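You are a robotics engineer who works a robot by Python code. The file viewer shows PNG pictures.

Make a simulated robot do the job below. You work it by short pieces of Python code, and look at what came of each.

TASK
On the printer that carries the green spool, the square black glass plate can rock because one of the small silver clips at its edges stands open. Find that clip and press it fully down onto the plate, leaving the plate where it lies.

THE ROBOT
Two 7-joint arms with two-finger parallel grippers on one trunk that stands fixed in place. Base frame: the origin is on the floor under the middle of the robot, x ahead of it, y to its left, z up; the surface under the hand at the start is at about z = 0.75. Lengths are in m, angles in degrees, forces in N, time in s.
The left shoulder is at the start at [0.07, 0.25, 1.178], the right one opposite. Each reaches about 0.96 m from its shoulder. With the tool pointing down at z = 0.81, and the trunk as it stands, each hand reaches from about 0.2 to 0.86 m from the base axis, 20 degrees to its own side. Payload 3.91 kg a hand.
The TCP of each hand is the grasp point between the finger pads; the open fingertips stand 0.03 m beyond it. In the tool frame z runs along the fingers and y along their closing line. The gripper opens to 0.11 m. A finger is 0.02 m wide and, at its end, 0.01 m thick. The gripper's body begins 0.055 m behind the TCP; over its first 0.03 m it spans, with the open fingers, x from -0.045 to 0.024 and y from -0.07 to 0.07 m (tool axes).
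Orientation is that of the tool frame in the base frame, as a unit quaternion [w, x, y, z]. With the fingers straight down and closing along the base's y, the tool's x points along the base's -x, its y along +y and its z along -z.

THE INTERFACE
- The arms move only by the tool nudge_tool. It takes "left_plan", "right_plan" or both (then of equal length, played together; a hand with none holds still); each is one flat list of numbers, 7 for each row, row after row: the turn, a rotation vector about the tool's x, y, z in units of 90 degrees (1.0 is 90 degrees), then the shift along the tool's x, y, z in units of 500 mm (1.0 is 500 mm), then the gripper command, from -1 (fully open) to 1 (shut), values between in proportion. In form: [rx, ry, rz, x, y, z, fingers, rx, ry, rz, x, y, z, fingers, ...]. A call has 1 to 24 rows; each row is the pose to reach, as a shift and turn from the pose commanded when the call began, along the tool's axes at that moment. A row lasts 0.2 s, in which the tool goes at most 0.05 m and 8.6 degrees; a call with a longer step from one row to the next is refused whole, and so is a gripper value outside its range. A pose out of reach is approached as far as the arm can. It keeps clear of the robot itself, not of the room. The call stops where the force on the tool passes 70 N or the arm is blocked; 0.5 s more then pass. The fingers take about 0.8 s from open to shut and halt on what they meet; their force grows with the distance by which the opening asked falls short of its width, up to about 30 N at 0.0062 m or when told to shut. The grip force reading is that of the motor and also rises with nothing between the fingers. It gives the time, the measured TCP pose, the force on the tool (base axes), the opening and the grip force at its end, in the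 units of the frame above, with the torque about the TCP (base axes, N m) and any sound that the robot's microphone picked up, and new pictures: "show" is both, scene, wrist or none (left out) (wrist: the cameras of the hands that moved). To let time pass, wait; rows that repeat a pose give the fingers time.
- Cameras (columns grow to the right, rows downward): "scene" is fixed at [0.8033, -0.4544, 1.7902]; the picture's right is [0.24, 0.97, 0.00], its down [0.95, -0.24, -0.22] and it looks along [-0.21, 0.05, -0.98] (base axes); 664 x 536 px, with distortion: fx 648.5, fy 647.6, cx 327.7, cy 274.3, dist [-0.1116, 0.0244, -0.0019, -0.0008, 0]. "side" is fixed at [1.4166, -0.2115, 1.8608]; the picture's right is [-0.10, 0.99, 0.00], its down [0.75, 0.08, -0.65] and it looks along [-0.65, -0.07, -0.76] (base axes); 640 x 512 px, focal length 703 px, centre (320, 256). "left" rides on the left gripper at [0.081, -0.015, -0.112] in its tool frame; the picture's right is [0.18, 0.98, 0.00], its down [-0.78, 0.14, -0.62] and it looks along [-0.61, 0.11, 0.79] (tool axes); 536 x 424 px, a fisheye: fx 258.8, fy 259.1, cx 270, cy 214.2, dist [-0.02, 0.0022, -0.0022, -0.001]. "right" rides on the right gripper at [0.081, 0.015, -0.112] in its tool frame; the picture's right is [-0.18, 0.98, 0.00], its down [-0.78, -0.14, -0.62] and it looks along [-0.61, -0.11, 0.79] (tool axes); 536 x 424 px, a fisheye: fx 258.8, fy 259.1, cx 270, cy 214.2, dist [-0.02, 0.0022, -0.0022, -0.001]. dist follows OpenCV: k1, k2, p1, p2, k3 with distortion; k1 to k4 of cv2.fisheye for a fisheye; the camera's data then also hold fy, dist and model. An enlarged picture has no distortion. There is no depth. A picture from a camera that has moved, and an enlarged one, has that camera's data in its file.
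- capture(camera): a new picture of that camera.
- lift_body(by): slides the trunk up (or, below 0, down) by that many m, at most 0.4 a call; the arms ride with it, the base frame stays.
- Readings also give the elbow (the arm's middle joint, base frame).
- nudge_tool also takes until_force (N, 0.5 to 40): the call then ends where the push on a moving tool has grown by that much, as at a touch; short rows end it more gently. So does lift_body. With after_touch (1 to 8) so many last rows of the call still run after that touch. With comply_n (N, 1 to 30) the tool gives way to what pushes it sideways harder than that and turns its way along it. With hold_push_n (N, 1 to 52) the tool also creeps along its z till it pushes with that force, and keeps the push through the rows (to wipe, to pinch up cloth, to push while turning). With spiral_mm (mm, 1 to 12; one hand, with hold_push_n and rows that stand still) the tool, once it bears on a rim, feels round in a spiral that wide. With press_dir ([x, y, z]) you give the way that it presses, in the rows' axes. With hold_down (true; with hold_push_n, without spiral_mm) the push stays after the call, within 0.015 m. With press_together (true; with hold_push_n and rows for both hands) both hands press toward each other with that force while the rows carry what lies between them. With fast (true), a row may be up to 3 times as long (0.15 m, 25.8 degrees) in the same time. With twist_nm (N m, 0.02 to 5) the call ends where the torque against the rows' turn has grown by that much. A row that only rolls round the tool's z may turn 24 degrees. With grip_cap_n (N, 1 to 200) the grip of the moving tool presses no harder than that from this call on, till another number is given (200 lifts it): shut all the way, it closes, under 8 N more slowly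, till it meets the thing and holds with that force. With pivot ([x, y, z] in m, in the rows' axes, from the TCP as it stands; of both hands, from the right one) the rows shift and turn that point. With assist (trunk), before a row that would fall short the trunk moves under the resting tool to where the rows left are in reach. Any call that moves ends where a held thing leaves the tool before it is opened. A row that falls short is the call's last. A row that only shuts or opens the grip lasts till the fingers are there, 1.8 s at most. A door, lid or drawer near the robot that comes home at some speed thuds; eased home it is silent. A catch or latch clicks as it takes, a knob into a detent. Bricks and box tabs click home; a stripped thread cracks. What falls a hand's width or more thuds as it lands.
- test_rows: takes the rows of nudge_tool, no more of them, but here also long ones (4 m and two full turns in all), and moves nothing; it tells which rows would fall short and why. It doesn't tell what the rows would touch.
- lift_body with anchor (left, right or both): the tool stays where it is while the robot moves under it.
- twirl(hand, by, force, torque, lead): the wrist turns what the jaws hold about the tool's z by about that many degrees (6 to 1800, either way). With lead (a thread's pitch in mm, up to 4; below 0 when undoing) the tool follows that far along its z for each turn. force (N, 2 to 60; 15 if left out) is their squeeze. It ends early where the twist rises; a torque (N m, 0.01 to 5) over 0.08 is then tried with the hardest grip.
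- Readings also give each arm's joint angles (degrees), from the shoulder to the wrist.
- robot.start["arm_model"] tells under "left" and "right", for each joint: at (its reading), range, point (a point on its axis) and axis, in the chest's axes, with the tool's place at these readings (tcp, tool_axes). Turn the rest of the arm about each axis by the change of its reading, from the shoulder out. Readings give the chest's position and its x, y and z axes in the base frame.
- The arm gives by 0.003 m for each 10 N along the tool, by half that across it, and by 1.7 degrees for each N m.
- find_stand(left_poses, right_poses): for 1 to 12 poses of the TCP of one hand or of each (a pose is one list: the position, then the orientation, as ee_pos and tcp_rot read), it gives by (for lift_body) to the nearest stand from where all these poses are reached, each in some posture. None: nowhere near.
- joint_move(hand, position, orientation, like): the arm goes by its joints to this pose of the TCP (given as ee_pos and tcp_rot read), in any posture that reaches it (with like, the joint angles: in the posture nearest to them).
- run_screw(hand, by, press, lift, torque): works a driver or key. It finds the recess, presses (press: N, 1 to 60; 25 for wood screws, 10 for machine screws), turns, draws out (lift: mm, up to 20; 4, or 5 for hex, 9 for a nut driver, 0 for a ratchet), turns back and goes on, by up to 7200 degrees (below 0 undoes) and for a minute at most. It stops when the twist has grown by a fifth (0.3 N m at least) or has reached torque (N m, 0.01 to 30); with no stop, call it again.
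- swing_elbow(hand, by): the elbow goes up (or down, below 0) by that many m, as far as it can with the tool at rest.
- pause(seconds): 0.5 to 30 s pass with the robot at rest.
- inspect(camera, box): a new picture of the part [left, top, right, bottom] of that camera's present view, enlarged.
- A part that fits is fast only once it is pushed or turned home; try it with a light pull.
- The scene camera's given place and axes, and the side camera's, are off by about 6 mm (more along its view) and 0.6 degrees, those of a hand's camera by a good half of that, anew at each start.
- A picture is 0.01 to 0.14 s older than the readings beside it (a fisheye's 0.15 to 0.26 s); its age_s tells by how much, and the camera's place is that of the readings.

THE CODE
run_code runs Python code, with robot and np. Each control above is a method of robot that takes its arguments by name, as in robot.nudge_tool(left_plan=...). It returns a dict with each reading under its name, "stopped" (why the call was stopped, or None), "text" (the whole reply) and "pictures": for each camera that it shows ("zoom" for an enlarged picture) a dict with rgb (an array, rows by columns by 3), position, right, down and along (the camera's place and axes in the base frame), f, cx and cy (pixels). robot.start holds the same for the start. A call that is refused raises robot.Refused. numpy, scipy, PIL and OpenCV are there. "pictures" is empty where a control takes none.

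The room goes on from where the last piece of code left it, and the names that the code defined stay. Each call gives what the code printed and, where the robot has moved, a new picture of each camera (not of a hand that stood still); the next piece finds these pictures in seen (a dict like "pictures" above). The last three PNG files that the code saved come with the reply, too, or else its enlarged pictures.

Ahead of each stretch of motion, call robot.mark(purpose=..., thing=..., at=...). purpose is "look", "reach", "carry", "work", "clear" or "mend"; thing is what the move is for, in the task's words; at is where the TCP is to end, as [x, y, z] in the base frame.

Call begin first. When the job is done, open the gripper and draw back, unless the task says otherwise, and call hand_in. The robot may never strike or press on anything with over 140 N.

Request:
begin()

```text
The code runs in /workdir/runs/start0.
t: 0.0
left_ee_pos: [0.5733, -0.0666, 1.2246]
left_tcp_rot: [-0.002, 0.001, 1.0, 0.001]
left_wrist_force: [-0.2, 0.5, 0.5]
left_ft_torque: [0.01, 0.0, 0.03]
left_gripper_width: 0.11
left_gripper_force: 0.1
left_joint angles: [106.3, 5.0, -76.2, 74.7, -77.7, 108.5, -106.3]
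left_elbow: [0.4551, 0.2676, 1.2917]
right_ee_pos: [0.4507, -0.4812, 1.0704]
right_tcp_rot: [-0.001, 0.0, 1.0, -0.001]
right_wrist_force: [-0.2, -0.3, 0.1]
right_ft_torque: [-0.02, 0.01, 0.0]
right_gripper_width: 0.1098
right_gripper_force: 0.1
right_joint angles: [41.6, 77.7, -21.4, 115.0, 90.1, -112.6, 31.5]
right_elbow: [0.1465, -0.6406, 1.1197]
trunk travel left (down, up): [-0.613, 0.327]
chest position: [0.0036, -0.0016, 1.1772]
chest axes: [[1.0, -0.0004, -0.0035], [0.0004, 1.0, 0.002], [0.0035, -0.002, 1.0]]
at 0 s; pictures: scene, right, left, side
```

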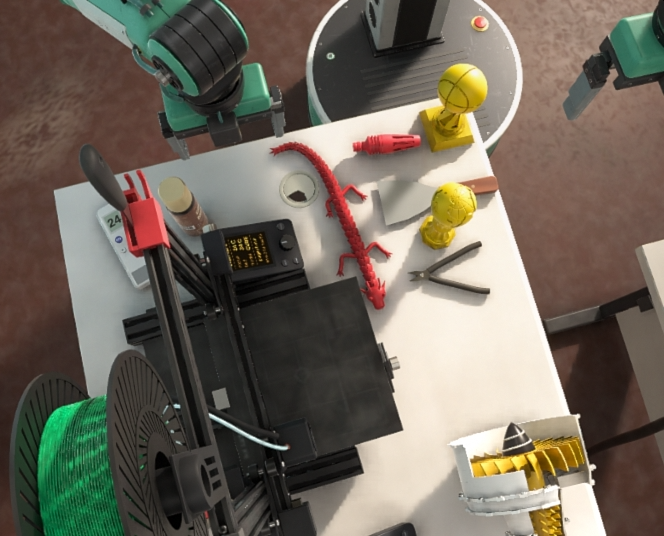

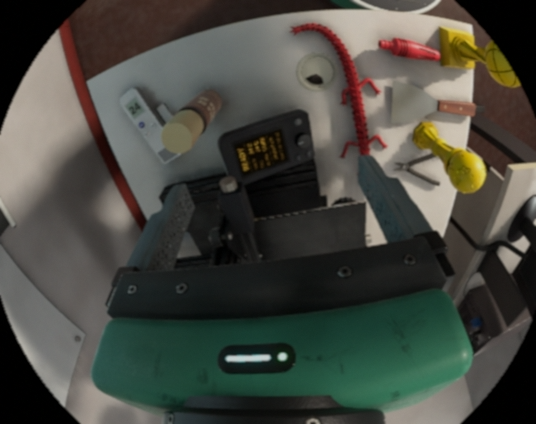

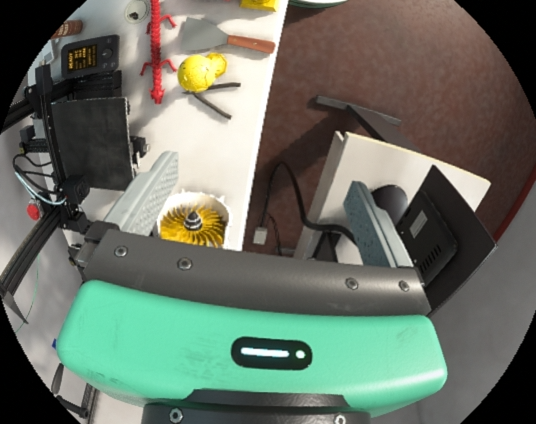

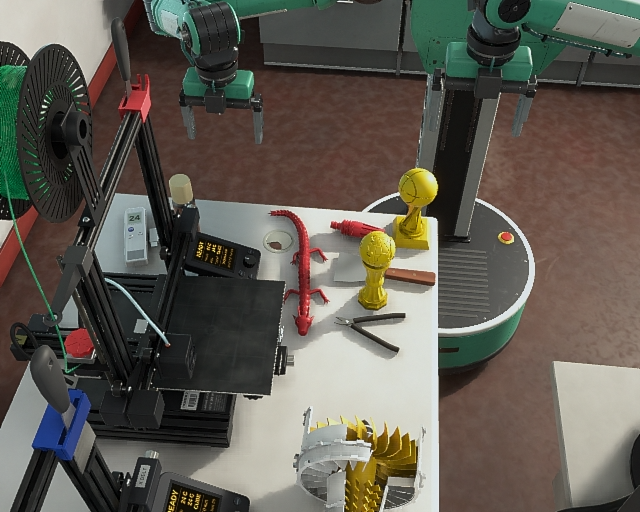

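```python
from PIL import Image
import cv2
def sv(r,name):
    p=r['pictures']
    k=list(p.keys())[0]
    Image.fromarray(p[k]['rgb']).save(name)
    return p[k]
z1=sv(robot.inspect(camera='scene',box=[200,250,440,480]),'a.png')
z2=sv(robot.inspect(camera='side',box=[130,255,320,420]),'b.png')
z3=sv(robot.inspect(camera='left',box=[30,75,170,215]),'c.png')
print({k:v for k,v in z1.items() if k!='rgb'})
print(robot.start.keys())
```

```text
{'position': array([ 0.8033, -0.4544,  1.7902]), 'right': array([0.2449, 0.9696, 0.    ]), 'down': array([ 0.9466, -0.2391, -0.2164]), 'along': array([-0.2098,  0.053 , -0.9763]), 'f': 1485.9, 'cx': 349.7, 'cy': 55.8, 'age_s': 0.073}
dict_keys(['stopped', 'text', 't', 'left_ee_pos', 'left_tcp_rot', 'left_wrist_force', 'left_ft_torque', 'left_gripper_width', 'left_gripper_force', 'left_joint angles', 'left_elbow', 'right_ee_pos', 'right_tcp_rot', 'right_wrist_force', 'right_ft_torque', 'right_gripper_width', 'right_gripper_force', 'right_joint angles', 'right_elbow', 'trunk travel left (down, up)', 'chest position', 'chest axes', 'pictures', 'arm_model'])
at 0 s; pictures: a.png, b.png, c.png
```

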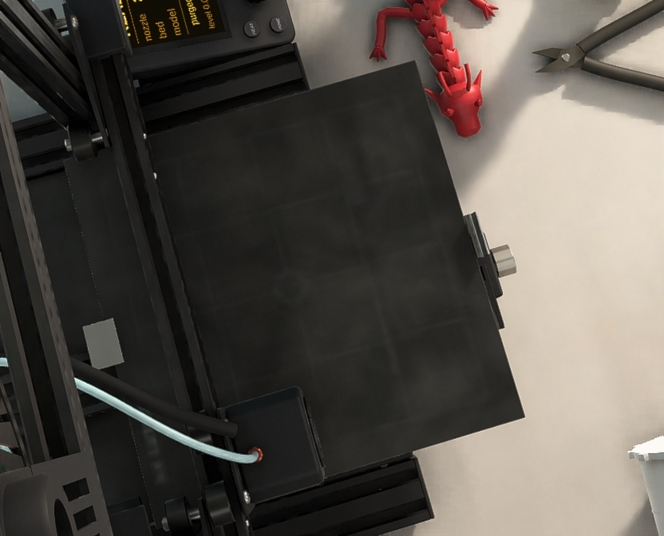

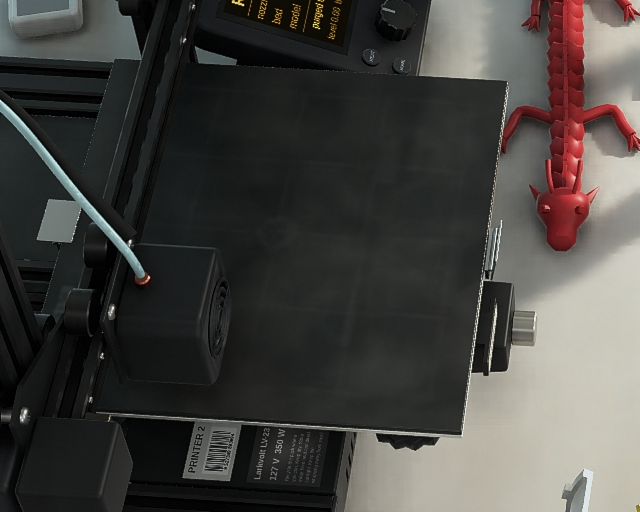

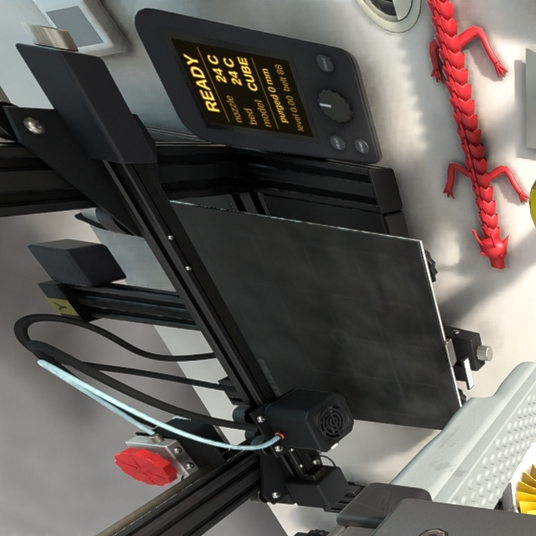

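```python
z1=sv(robot.inspect(camera='scene',box=[360,325,420,390]),'a.png')
z2=sv(robot.inspect(camera='side',box=[255,315,310,385]),'b.png')
z3=sv(robot.inspect(camera='left',box=[115,125,160,175]),'c.png')
```

```text
at 0 s; pictures: a.png, b.png, c.png
```

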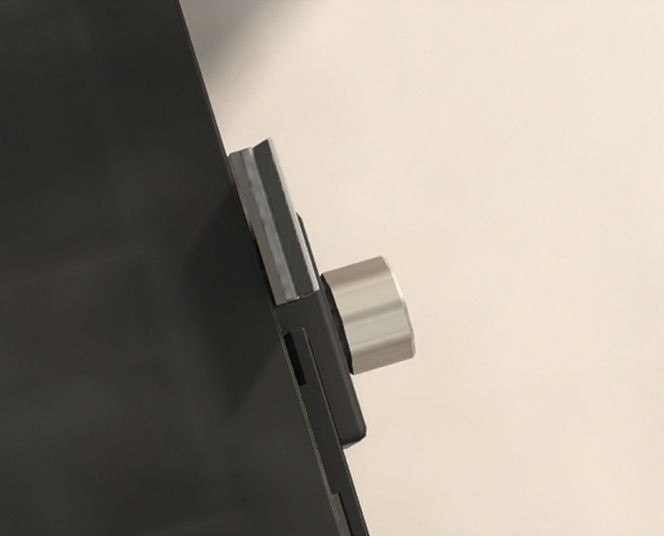

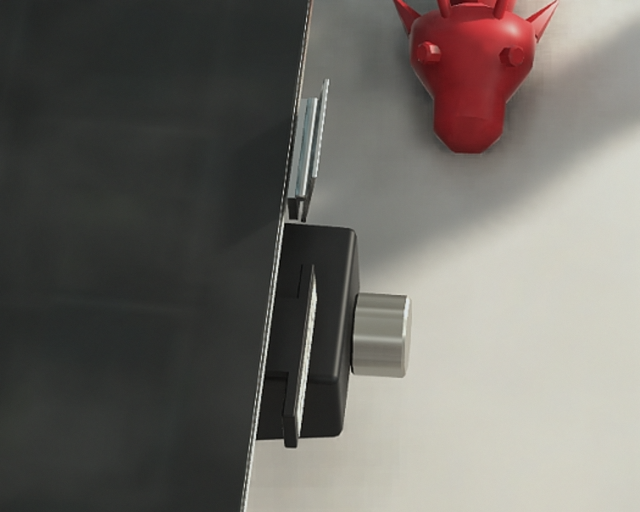

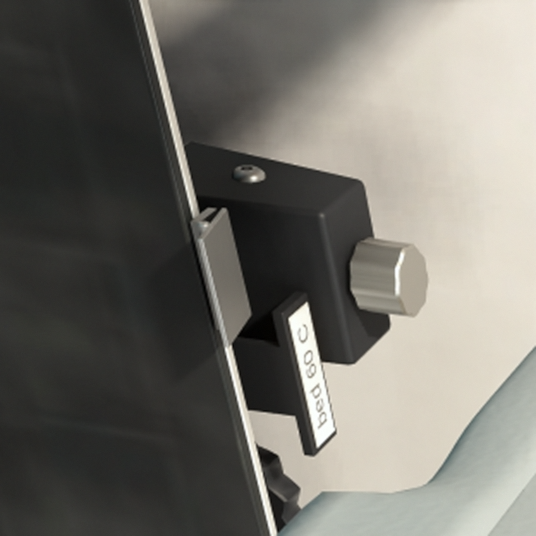

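```python
zs=sv(robot.inspect(camera='scene',box=[370,337,398,367]),'a.png')
zd=sv(robot.inspect(camera='side',box=[267,320,297,350]),'b.png')
zl=sv(robot.inspect(camera='left',box=[124,137,144,159]),'c.png')
for z in (zs,zd,zl): print({k:v for k,v in z.items() if k!='rgb'}, z['rgb'].shape)
```

```text
{'position': array([ 0.8033, -0.4544,  1.7902]), 'right': array([0.2449, 0.9696, 0.    ]), 'down': array([ 0.9466, -0.2391, -0.2164]), 'along': array([-0.2098,  0.053 , -0.9763]), 'f': 9662.2, 'cx': -510.2, 'cy': -895.2, 'age_s': 0.073} (536, 664, 3)
{'position': array([ 1.4166, -0.2115,  1.8608]), 'right': array([-0.1034,  0.9946,  0.    ]), 'down': array([ 0.7526,  0.0783, -0.6538]), 'along': array([-0.6503, -0.0676, -0.7567]), 'f': 11253.7, 'cx': 928.0, 'cy': -1008.0, 'age_s': 0.102} (512, 640, 3)
{'position': array([ 0.4928, -0.0828,  1.3367]), 'right': array([-0.1771,  0.9842,  0.0017]), 'down': array([0.7756, 0.1385, 0.6158]), 'along': array([ 0.6059,  0.1103, -0.7879]), 'f': 1999.5, 'cx': 1472.8, 'cy': 854.8, 'age_s': 0.239} (536, 536, 3)
at 0 s; pictures: a.png, b.png, c.png
```

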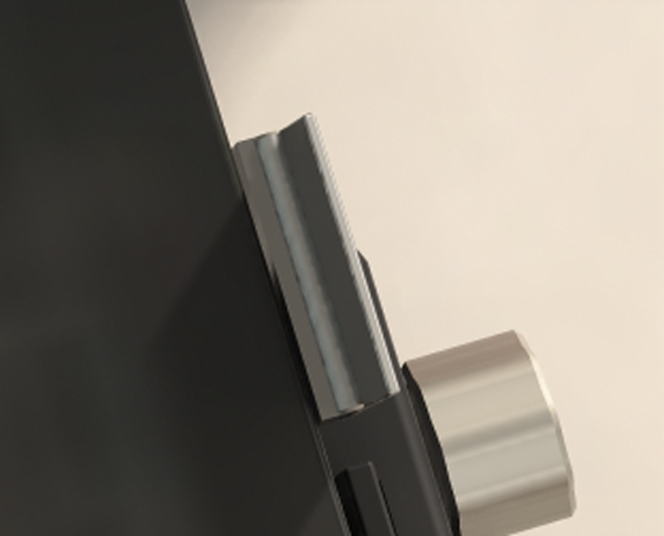

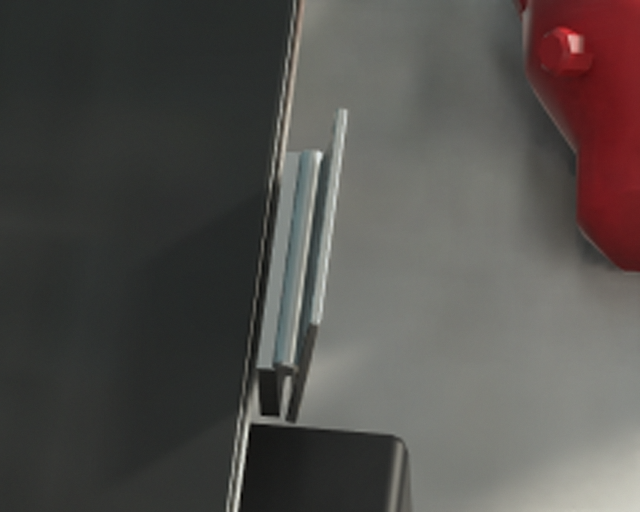

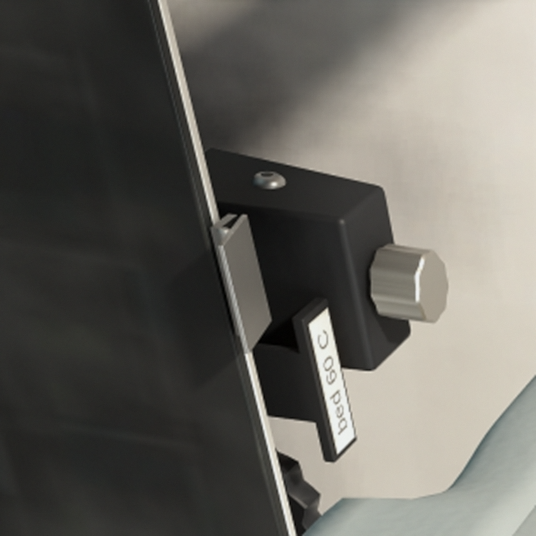

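```python
def ray(z,u,v):
    d=np.array(z['along'])+np.array(z['right'])*(u-z['cx'])/z['f']+np.array(z['down'])*(v-z['cy'])/z['f']
    return np.array(z['position']),d/np.linalg.norm(d)
def tri(*rs):
    A=np.zeros((3,3));b=np.zeros(3)
    for p,d in rs:
        M=np.eye(3)-np.outer(d,d);A+=M;b+=M@p
    x=np.linalg.solve(A,b)
    return x,[round(float(np.linalg.norm(np.cross(x-p,d))),4) for p,d in rs]
def proj(z,X):
    d=np.array(X)-z['position']
    return (z['cx']+z['f']*(d@z['right'])/(d@z['along']),z['cy']+z['f']*(d@z['down'])/(d@z['along']))
def onz(z,u,v,h):
    p,d=ray(z,u,v);return p+d*(h-p[2])/d[2]
np.set_printoptions(precision=4,suppress=True)
print(tri(ray(zs,310,114),ray(zd,343,110),ray(zl,221,246)))
print(tri(ray(zs,397,392),ray(zd,316,323),ray(zl,247,351)))
print('bottom far',tri(ray(zd,291,420),ray(zl,271,319)))
Z1=robot.inspect(camera='scene',box=[200,250,440,480])['pictures']['zoom']
Z2=robot.inspect(camera='side',box=[130,255,320,420])['pictures']['zoom']
Z3=robot.inspect(camera='left',box=[30,75,170,215])['pictures']['zoom']
print(tri(ray(Z1,414,61),ray(Z2,507,82),ray(Z3,420,240)))
print(tri(ray(Z1,524,416),ray(Z2,462,432)))
im=Image.fromarray(zl['rgb']).crop((180,190,320,370)).resize((840,1080),Image.BICUBIC);im.save('a.png')
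sv(robot.inspect(camera='scene',box=[200,380,240,420]),'b.png')
zr=sv(robot.inspect(camera='right',box=[335,195,400,260]),'c.png')
```

```text
(array([ 0.723 , -0.3491,  0.863 ]), [0.0044, 0.0023, 0.0029])
(array([ 0.7504, -0.3481,  0.8628]), [0.0042, 0.0022, 0.0027])
bottom far (array([ 0.7527, -0.3495,  0.8454]), [0.0002, 0.0002])
(array([ 0.6168, -0.3608,  0.8504]), [0.0036, 0.0019, 0.0025])
(array([ 0.8474, -0.3529,  0.8423]), [0.0013, 0.0013])
at 0 s; pictures: a.png, b.png, c.png
```

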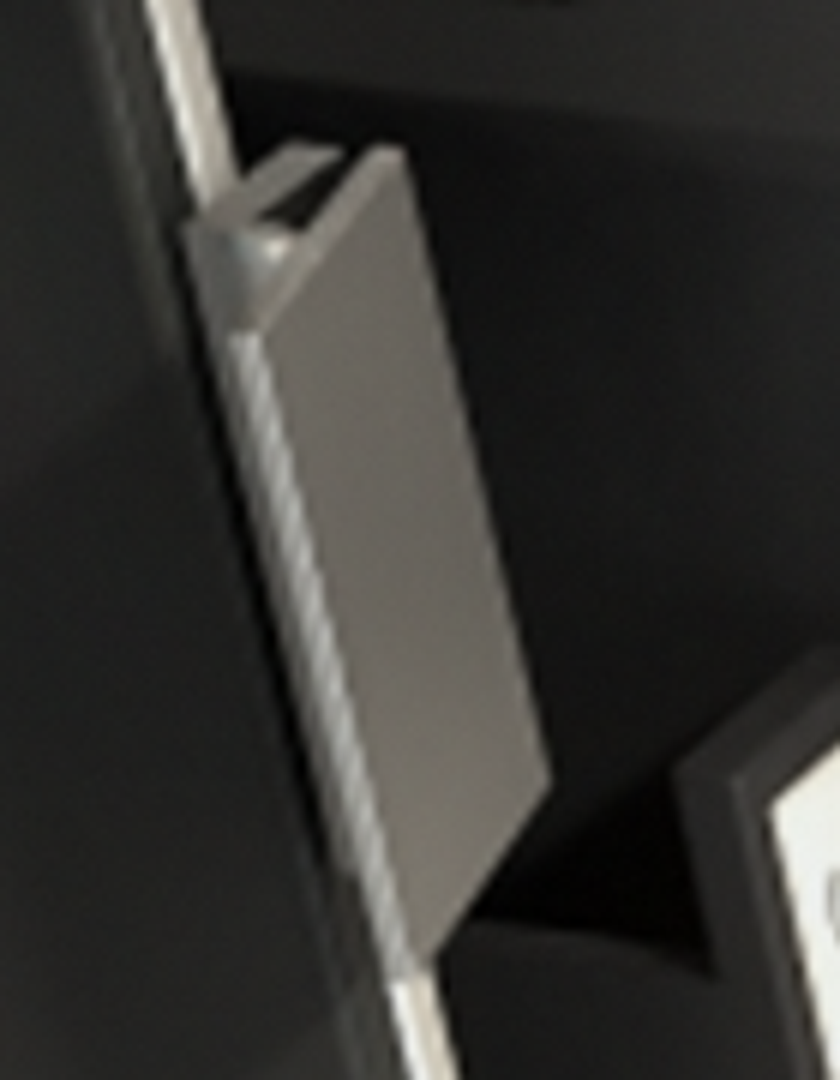

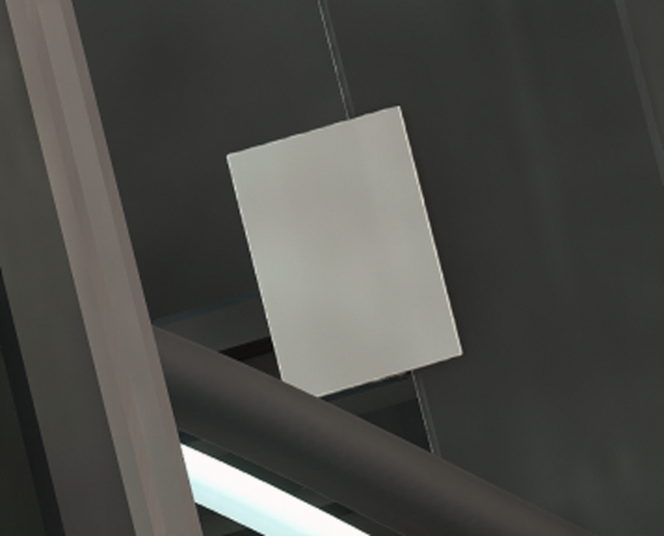

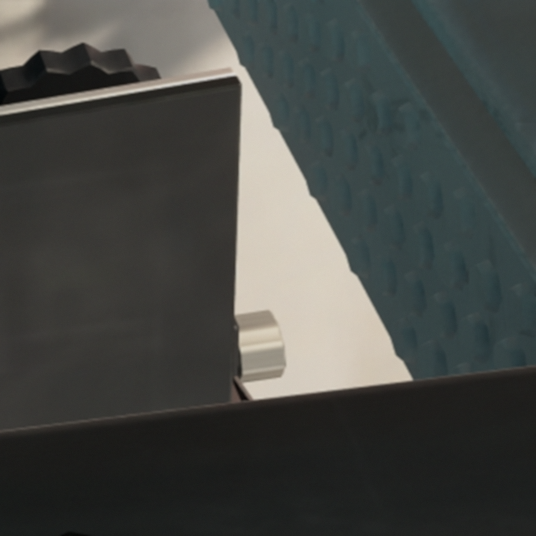

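```python
A1=sv(robot.inspect(camera='scene',box=[50,40,330,330]),'a.png')
A2=sv(robot.inspect(camera='side',box=[70,0,330,290]),'b.png')
A3=sv(robot.inspect(camera='right',box=[100,60,460,300]),'c.png')
print(robot.start['arm_model']['right'])
```

```text
{'at': [41.65, 77.75, -21.44, 114.97, 90.13, -112.61, 31.48], 'range': [[-66.0, 170.0], [-23.0, 147.0], [-147.0, 147.0], [2.0, 144.0], [-164.0, 164.0], [-115.0, 115.0], [-172.0, 172.0]], 'point': [[0.0658, -0.172, 0.0009], [0.0658, -0.2476, 0.0011], [0.0828, -0.3649, -0.0177], [0.1411, -0.6371, -0.0543], [0.2445, -0.5969, -0.0083], [0.4419, -0.4752, 0.0892], [0.4422, -0.4754, 0.0342]], 'axis': [[0.0, -1.0, 0.002], [-0.7449, -0.0013, -0.6672], [0.1416, -0.9775, -0.1561], [-0.3345, -0.1957, 0.9218], [0.7848, 0.4836, 0.3875], [0.5225, -0.8526, 0.006], [0.0059, -0.0035, -1.0]], 'slides': [False, False, False, False, False, False, False], 'tcp': [0.443, -0.4759, -0.1008], 'tool_axes': [[-1.0, -0.0003, -0.0059], [-0.0003, 1.0, -0.0035], [0.0059, -0.0035, -1.0]]}
at 0 s; pictures: a.png, b.png, c.png
```

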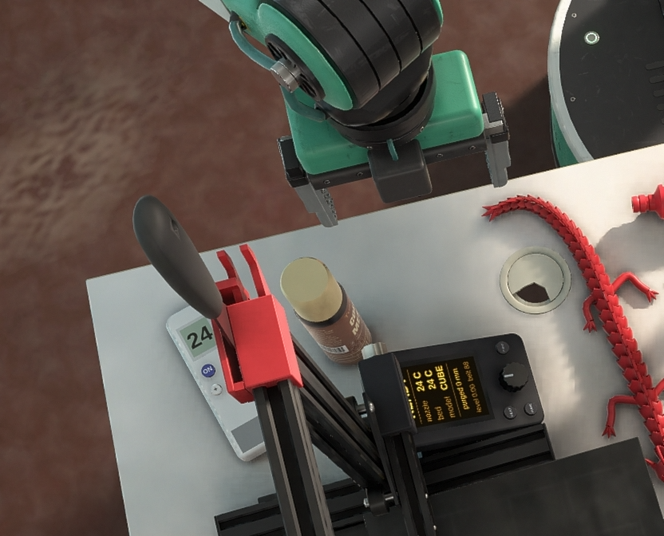

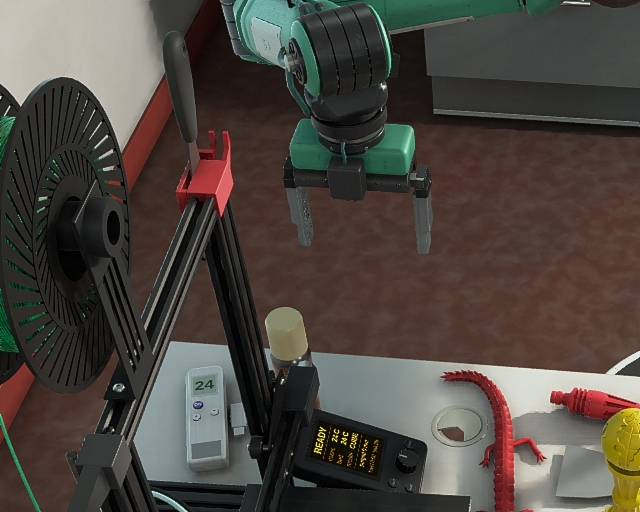

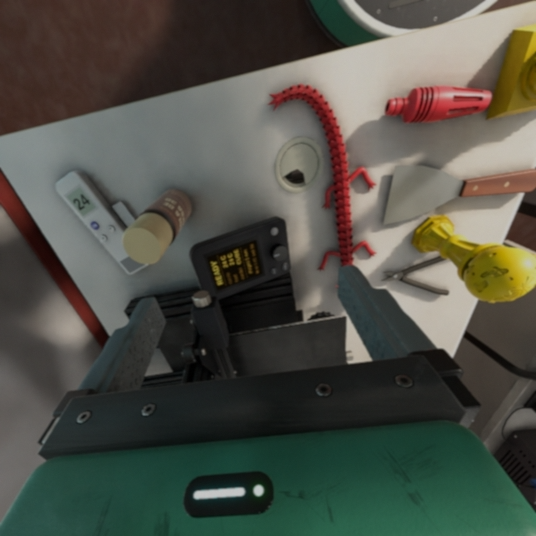

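```python
print('red corner',tri(ray(A1,291,377),ray(A2,217,196)))
print('red prong',tri(ray(A1,243,247),ray(A2,225,133)))
print('handle top',tri(ray(A1,147,203),ray(A2,174,36)))
print('x beam end',tri(ray(A1,396,351),ray(A2,314,367)))
print('finger L',tri(ray(A1,329,224),ray(A2,306,245)))
print('finger R',tri(ray(A1,500,186),ray(A2,424,253)))
print('hotend corner',tri(ray(Z1,299,388),ray(Z2,217,249)))
from scipy.spatial.transform import Rotation as Rot
def Rq(q): return Rot.from_quat([q[1],q[2],q[3],q[0]])
S=robot.start
cmdP=np.array(S['right_ee_pos']);cmdR=Rq(S['right_tcp_rot'])
def rows(poses,P=None,R=None):
    P=cmdP if P is None else P; R=cmdR if R is None else R
    out=[]
    for p,r,g in poses:
        rv=(R.inv()*r).as_rotvec()/(np.pi/2)
        sh=R.inv().apply(np.array(p)-P)/0.5
        out+=list(rv)+list(sh)+[g]
    return [float(x) for x in out]
Rd=Rot.from_euler('z',2,degrees=True)*Rot.from_quat([0,1,0,0])
print(robot.test_rows(right_plan=rows([([0.6,-0.39,1.04],Rd,1),([0.737,-0.325,0.94],Rd,1),([0.737,-0.325,0.885],Rd,1),([0.737,-0.365,0.875],Rd,1)]))['text'])
```

```text
red corner (array([ 0.6147, -0.5597,  1.2202]), [0.0023, 0.0023])
red prong (array([ 0.5461, -0.5683,  1.2339]), [0.0017, 0.0017])
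handle top (array([ 0.5642, -0.5837,  1.3355]), [0.0005, 0.0005])
x beam end (array([ 0.5182, -0.5356,  0.9257]), [0.0011, 0.0011])
finger L (array([ 0.4512, -0.5479,  1.0337]), [0.0027, 0.0027])
finger R (array([ 0.4522, -0.4256,  1.0339]), [0.0033, 0.0033])
hotend corner (array([ 0.7978, -0.483 ,  0.921 ]), [0.0002, 0.0002])
every row is in reach
at 0 s; pictures: scene, side
```

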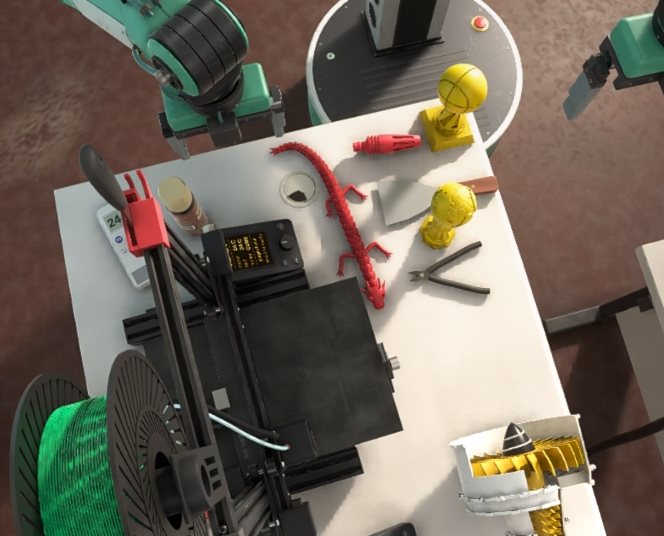

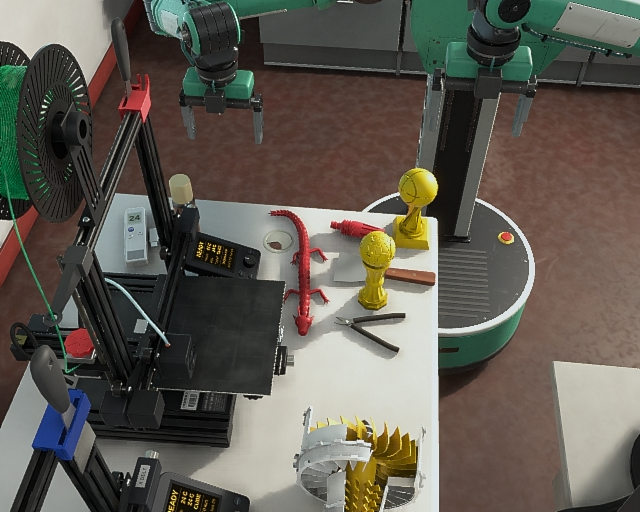

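```python
for Z,a,b in ((Z1,(414,61),(524,416)),(Z2,(507,82),(462,432))):
    p=onz(Z,*a,0.849);q=onz(Z,*b,0.849);print(p,q,np.degrees(np.arctan2(q[1]-p[1],q[0]-p[0])))
from scipy.spatial.transform import Slerp
Rd=Rot.from_euler('z',2,degrees=True)*Rot.from_quat([0,1,0,0])
P0=cmdP.copy();P1=np.array([0.52,-0.39,1.06]);P2=np.array([0.72,-0.327,1.03]);P3=np.array([0.737,-0.325,0.925])
sl=Slerp([0,1],Rot.concatenate([cmdR,Rd]))
N=14;poses=[]
for i in range(1,N+1):
    u=i/N; t=0.35*u+0.65*(3*u*u-2*u**3)
    p=(1-t)**3*P0+3*(1-t)**2*t*P1+3*(1-t)*t*t*P2+t**3*P3
    poses.append((p,sl(min(1,t)),min(1,-1+2*i/7)))
print(max(np.linalg.norm(poses[i+1][0]-poses[i][0]) for i in range(N-1)))
def go(poses,**k):
    global cmdP,cmdR
    r=robot.nudge_tool(right_plan=rows(poses),**k)
    if r['stopped'] is None:
        cmdP=np.array(poses[-1][0],float);cmdR=poses[-1][1]
    else:
        cmdP=np.array(r['right_ee_pos']);cmdR=Rq(r['right_tcp_rot'])
    print(r['text'])
    return r
robot.mark(purpose='reach',thing='open silver clip',at=[float(x) for x in P3])
r=go(poses)
```

```text
[ 0.6146 -0.3637  0.849 ] [ 0.8476 -0.3549  0.849 ] 2.17567038617057
[ 0.6153 -0.3592  0.849 ] [ 0.8506 -0.3508  0.849 ] 2.0455983451465958
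0.040142538941246204
t: 4.0
left_ee_pos: [0.5733, -0.0666, 1.2247]
left_tcp_rot: [-0.002, 0.001, 1.0, 0.001]
left_wrist_force: [0.4, -0.1, 0.7]
left_ft_torque: [-0.02, 0.01, -0.02]
left_gripper_width: 0.11
left_gripper_force: 0.1
left_joint angles: [106.5, 4.8, -76.1, 74.7, -77.6, 108.6, -106.2]
left_elbow: [0.4508, 0.2647, 1.2947]
right_ee_pos: [0.7357, -0.3225, 0.9289]
right_tcp_rot: [0.001, -0.017, 1.0, -0.001]
right_wrist_force: [1.4, -0.8, -0.5]
right_ft_torque: [0.04, 0.03, 0.0]
right_gripper_width: 0.0002
right_gripper_force: 21.7
right_joint angles: [74.5, 36.3, -69.3, 66.4, 73.7, -94.9, 25.2]
right_elbow: [0.3915, -0.4721, 1.0933]
right joints allow a turn about the tool's z of: [150.0, -190.0]
trunk travel left (down, up): [-0.613, 0.327]
chest position: [0.0062, -0.0001, 1.1765]
chest axes: [[1.0, 0.0, -0.0047], [0.0, 1.0, 0.0013], [0.0047, -0.0013, 1.0]]
at 4 s; pictures: scene, right, side
```

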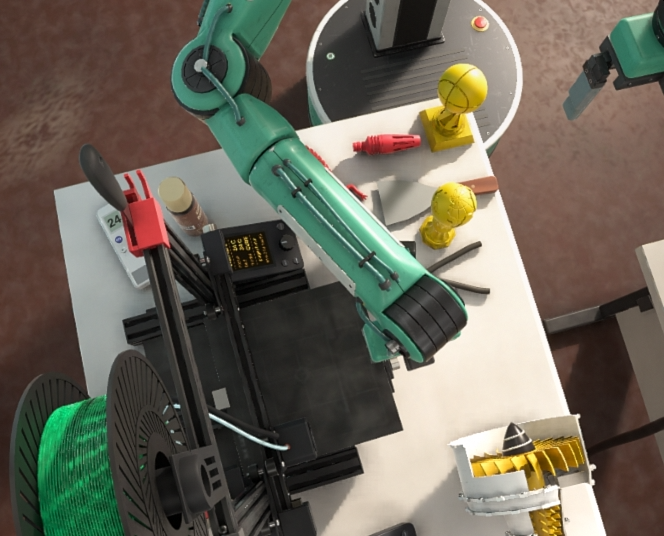

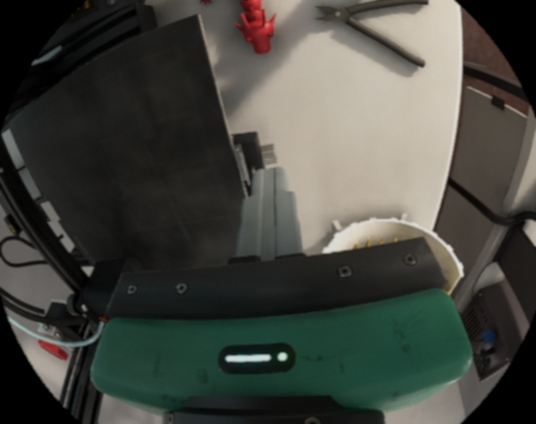

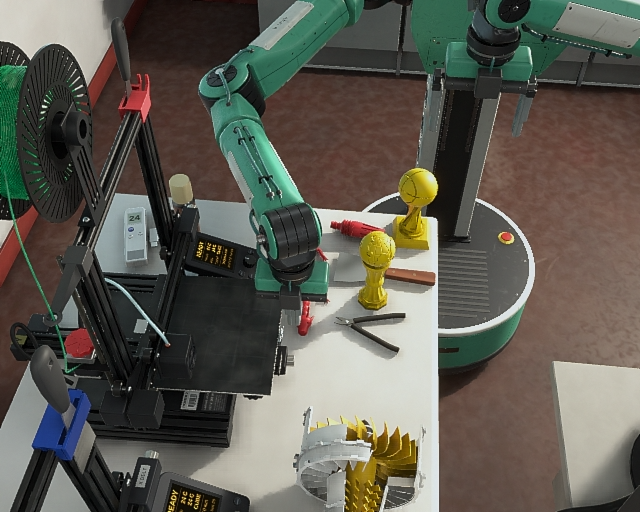

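```python
B1=sv(robot.inspect(camera='right',box=[215,120,300,205]),'a.png')
B2=sv(robot.inspect(camera='side',box=[260,295,320,355]),'b.png')
B3=sv(robot.inspect(camera='left',box=[115,130,165,185]),'c.png')
for z in (B1,B2,B3): print({k:v for k,v in z.items() if k!='rgb'}, z['rgb'].shape)
```

```text
{'position': array([ 0.6531, -0.3103,  1.0392]), 'right': array([ 0.1453,  0.9894, -0.0017]), 'down': array([ 0.7786, -0.1133,  0.6172]), 'along': array([ 0.6105, -0.0911, -0.7868]), 'f': 1520.1, 'cx': 347.4, 'cy': 589.9, 'age_s': 0.202} (536, 536, 3)
{'position': array([ 1.4166, -0.2115,  1.8608]), 'right': array([-0.1034,  0.9946,  0.    ]), 'down': array([ 0.7526,  0.0783, -0.6538]), 'along': array([-0.6503, -0.0676, -0.7567]), 'f': 6002.0, 'cx': 576.0, 'cy': -332.8, 'age_s': 0.071} (512, 640, 3)
{'position': array([ 0.493 , -0.0828,  1.3369]), 'right': array([-0.177 ,  0.9842,  0.0029]), 'down': array([0.7762, 0.1379, 0.6152]), 'along': array([ 0.6051,  0.1111, -0.7884]), 'f': 1856.7, 'cx': 1340.8, 'cy': 743.1, 'age_s': 0.241} (536, 536, 3)
at 4 s; pictures: a.png, b.png, c.png
```

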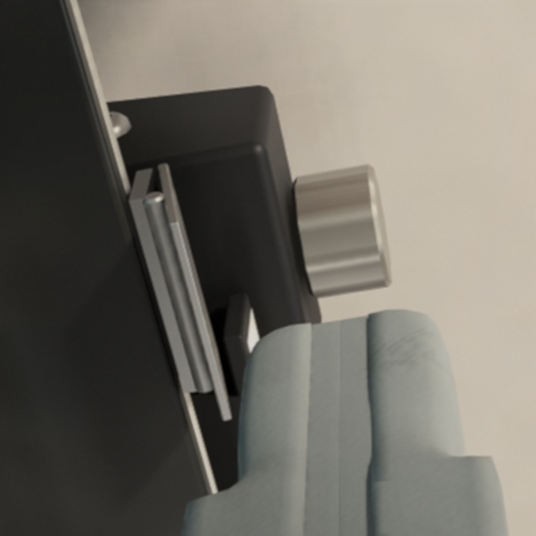

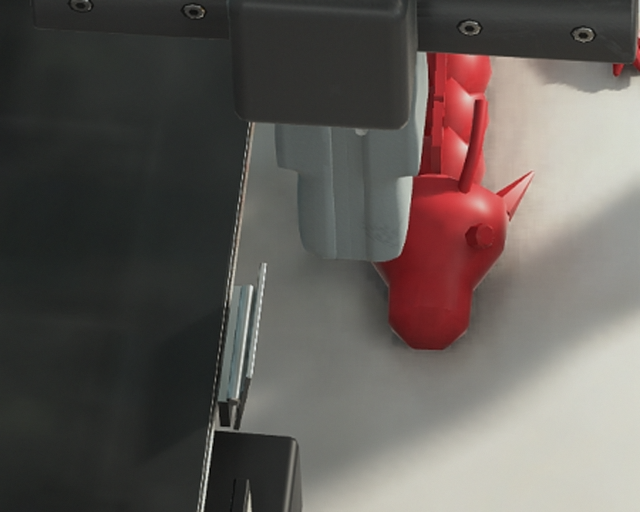

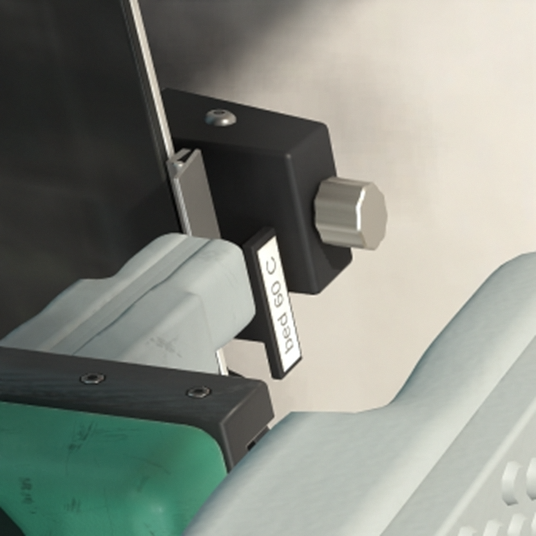

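```python
from scipy.optimize import least_squares
Pm=np.array(r['right_ee_pos']);Rm=Rq(r['right_tcp_rot'])
for nm,z in (('right',B1),('side',B2),('left',B3)):
    print(nm,[np.round(proj(z,Pm+Rm.apply([sx*0.01,sy,0.03])),0) for sx in (1,-1) for sy in (-0.01,0,0.01)])
C1=sv(robot.inspect(camera='right',box=[225,138,267,190]),'a.png')
C2=sv(robot.inspect(camera='right',box=[170,0,290,90]),'b.png')
Image.fromarray(B3['rgb']).crop((130,130,330,360)).resize((800,920),Image.BICUBIC).save('c.png')
```

```text
right [array([236., 327.]), array([331., 311.]), array([428., 295.]), array([276., 485.]), array([365., 471.]), array([454., 458.])]
side [array([326., 172.]), array([377., 175.]), array([427., 178.]), array([316., 255.]), array([367., 258.]), array([418., 261.])]
left [array([172., 245.]), array([214., 251.]), array([257., 256.]), array([191., 320.]), array([232., 325.]), array([273., 330.])]
at 4 s; pictures: a.png, b.png, c.png
```

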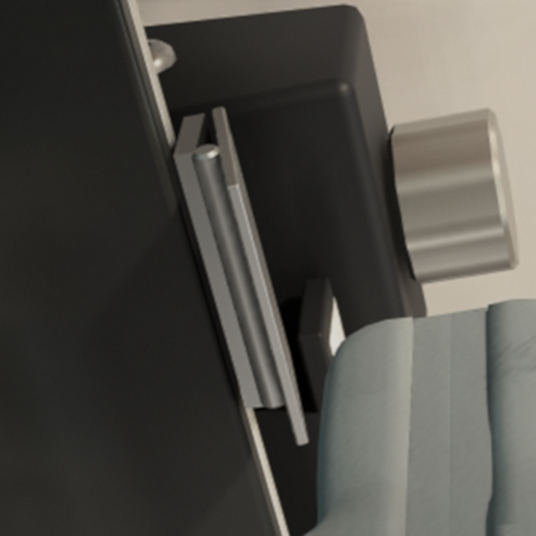

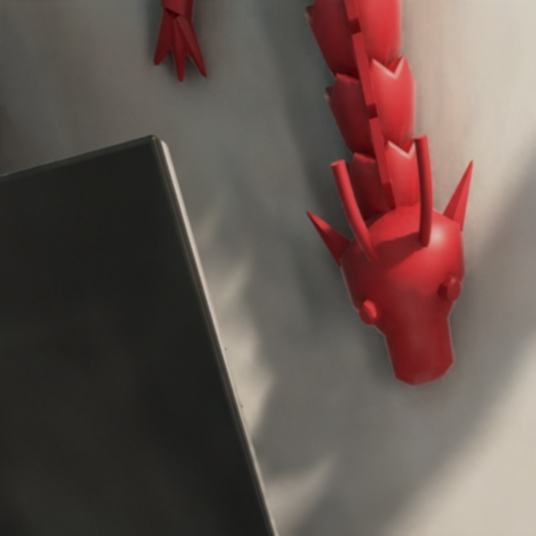

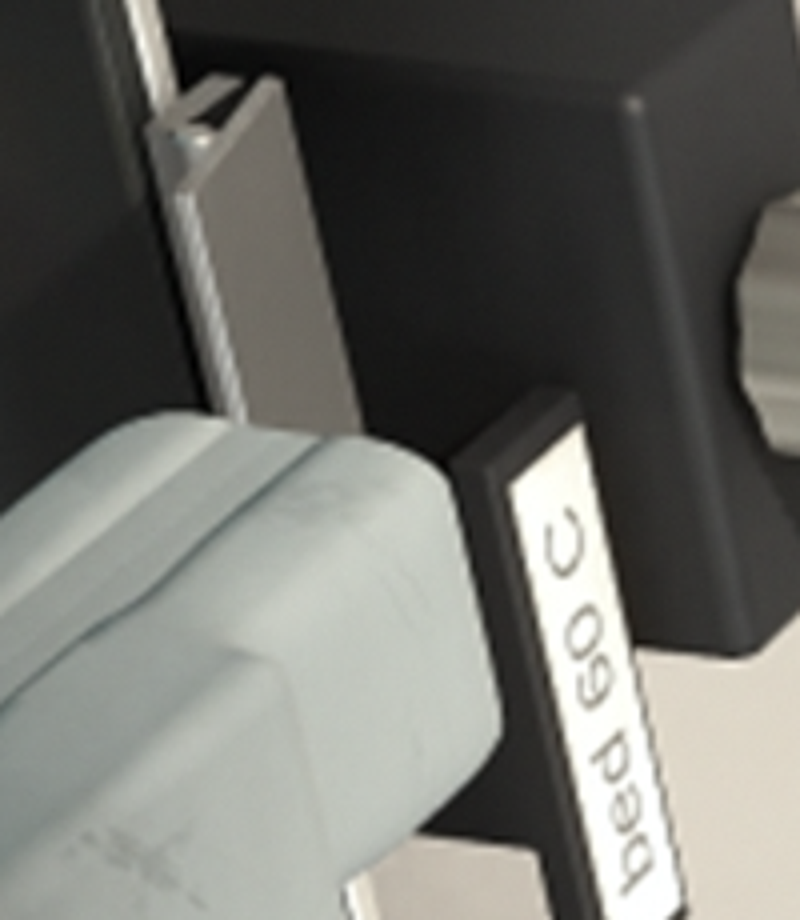

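```python
cams=['scene','side','left','right']
obs={
'topN':[('scene',zs,310,114),('side',zd,343,110),('left',zl,221,246),('right',C1,234,186)],
'topF':[('scene',zs,395,392),('side',zd,316,323),('left',zl,247.5,352),('right',C1,303,443)],
'botN':[('left',zl,244,215),('right',C1,218,109)],
'botF':[('side',zd,291,420),('left',zl,269,319)],
'hinN':[('right',C1,207,151),('left',zl,224,231),('scene',zs,267,136),('side',zd,312,157)],
'hinF':[('side',zd,286,371),('scene',zs,349,412),('right',C1,271,401)],
'postN':[('right',C1,174,155),('left',zl,211,228),('scene',zs,235,144)],
'postF':[('right',C1,243,408),('side',zd,258,368),('scene',zs,322,421)],
'plN':[('scene',Z1,414,61),('side',Z2,505,82),('left',Z3,420,240),('right',C2,155,136),('right',zr,240,79)],
'plF':[('scene',Z1,524,416),('side',Z2,461,431)],
'box':[('right',C1,343,87),('left',zl,341,220)],
}
P00=np.array(S['right_ee_pos']);R00=Rq(S['right_tcp_rot'])
known=[('right',B1,339,320,Pm+Rm.apply([0.0095,0,0.03])),('left',B3,200,237.5,Pm+Rm.apply([0.0095,0,0.03])),('side',B2,349,260,Pm+Rm.apply([-0.0095,0,0.03])),
('side',A2,306,246,P00+R00.apply([-0.0095,-0.06,0.03])),('side',A2,423,253,P00+R00.apply([-0.0095,0.06,0.03])),
('scene',A1,329,225,P00+R00.apply([-0.0095,-0.06,0.03])),('scene',A1,500,186,P00+R00.apply([-0.0095,0.06,0.03]))]
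names=list(obs)
def cray(x,c,z,u,v):
    i=cams.index(c);p,d=ray(z,u,v)
    return p+x[6*i:6*i+3],Rot.from_rotvec(x[6*i+3:6*i+6]).apply(d)
def res(x):
    o=[]
    for i,c in enumerate(cams):
        k=1 if i<2 else 0.55
        o+=list(x[6*i:6*i+3]/(0.005*k))+list(x[6*i+3:6*i+6]/(np.radians(0.45)*k))
    for j,n in enumerate(names):
        X=x[24+3*j:27+3*j]
        for c,z,u,v in obs[n]:
            p,d=cray(x,c,z,u,v);o+=list(np.cross(X-p,d)/(0.0007 if n.startswith('pl') else 0.0003))
    for c,z,u,v,X in known:
        p,d=cray(x,c,z,u,v);o+=list(np.cross(X-p,d)/(0.0005 if z is B1 or z is B2 or z is B3 else 0.001))
    return np.array(o)
x0=np.concatenate([np.zeros(24)]+[tri(*[ray(z,u,v) for c,z,u,v in obs[n]])[0] for n in names])
sol=least_squares(res,x0,x_scale=0.001);X=sol.x
cov=np.linalg.inv(sol.jac.T@sol.jac);sd=np.sqrt(np.diag(cov))
print(sol.cost);print(X[:24].reshape(4,6))
pts={n:X[24+3*j:27+3*j] for j,n in enumerate(names)}
Rz=Rot.from_euler('z',2.1,degrees=True)
H=(pts['hinN']+pts['hinF'])/2
for j,n in enumerate(names): print(n,pts[n],sd[24+3*j:27+3*j],np.round(Rz.inv().apply(pts[n]-H)*1000,1))
print('H',H)
```

```text
12.556700561738719
[[ 0.0019  0.0025  0.0059  0.0069 -0.0053 -0.0014]
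 [-0.0025 -0.0013 -0.0004  0.0068 -0.0001  0.0034]
 [ 0.0021  0.0011 -0.0002  0.0007 -0.0005  0.0048]
 [ 0.0008 -0.0004 -0.002  -0.0023  0.0025  0.0004]]
topN [ 0.7267 -0.3429  0.8684] [0.0004 0.0004 0.0007] [-13.8   3.7   9.2]
topF [ 0.7542 -0.3419  0.8682] [0.0004 0.0004 0.0007] [13.6  3.6  9. ]
botN [ 0.7266 -0.3462  0.8499] [0.0007 0.0006 0.0015] [-14.    0.4  -9.3]
botF [ 0.7541 -0.3453  0.8493] [0.0004 0.0004 0.0007] [13.5  0.2 -9.9]
hinN [ 0.727  -0.3464  0.8594] [0.0004 0.0004 0.0007] [-13.7   0.1   0.2]
hinF [ 0.7544 -0.3457  0.859 ] [0.0004 0.0004 0.0007] [13.7 -0.1 -0.2]
postN [ 0.7269 -0.3495  0.8593] [0.0004 0.0004 0.0008] [-13.9  -3.    0.1]
postF [ 0.7546 -0.3486  0.8594] [0.0004 0.0004 0.0007] [13.8 -3.   0.2]
plN [ 0.6215 -0.3549  0.8567] [0.0006 0.0005 0.001 ] [-119.5   -4.4   -2.5]
plF [ 0.8545 -0.3463  0.8591] [0.0008 0.0007 0.0018] [113.7  -4.4  -0.1]
box [ 0.7374 -0.3373  0.8208] [0.0007 0.0006 0.0016] [ -3.    8.9 -38.4]
H [ 0.7407 -0.3461  0.8592]
at 4 s; pictures: none, as the robot has not moved
```

```python
cmdP=Pm.copy()
def hp(y,z,x=0): return H+Rz.apply([x/1000,y/1000,z/1000])+np.array([0,0,0.03])
T=hp(18,5.5)
robot.mark(purpose='reach',thing='open silver clip',at=[float(v) for v in T])
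st=cmdP.copy()
r=go([(st+(T-st)*t,Rd,1) for t in (0.25,0.55,0.8,0.95,1.0)],until_force=6)
print(T, Rz.inv().apply(np.array(r['right_ee_pos'])-hp(0,0))*1000)
D1=sv(robot.inspect(camera='right',box=[215,130,300,215]),'a.png')
D2=sv(robot.inspect(camera='side',box=[260,305,310,355]),'b.png')
D3=sv(robot.inspect(camera='left',box=[115,125,165,180]),'c.png')
```

```text
t: 5.8
left_ee_pos: [0.5735, -0.0665, 1.2247]
left_tcp_rot: [-0.002, 0.001, 1.0, 0.001]
left_wrist_force: [0.6, 0.8, 0.2]
left_ft_torque: [-0.01, 0.0, -0.03]
left_gripper_width: 0.11
left_gripper_force: 0.0
left_joint angles: [106.5, 4.8, -76.1, 74.7, -77.6, 108.6, -106.2]
left_elbow: [0.4508, 0.2647, 1.2947]
right_ee_pos: [0.7405, -0.3284, 0.893]
right_tcp_rot: [0.0, -0.017, 1.0, -0.001]
right_wrist_force: [0.0, 0.1, 0.4]
right_ft_torque: [0.01, 0.03, -0.03]
right_gripper_width: 0.0002
right_gripper_force: 21.4
right_joint angles: [72.1, 35.5, -69.5, 63.7, 72.4, -91.9, 23.4]
right_elbow: [0.3937, -0.4665, 1.08]
right joints allow a turn about the tool's z of: [150.0, -190.0]
trunk travel left (down, up): [-0.613, 0.327]
chest position: [0.0063, -0.0001, 1.1765]
chest axes: [[1.0, 0.0, -0.0048], [0.0, 1.0, 0.0013], [0.0048, -0.0013, 1.0]]
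[ 0.74   -0.3281  0.8947] [ 0.4626 17.6586  3.8366]
at 6 s; pictures: scene, right, side, a.png, b.png, c.png
```

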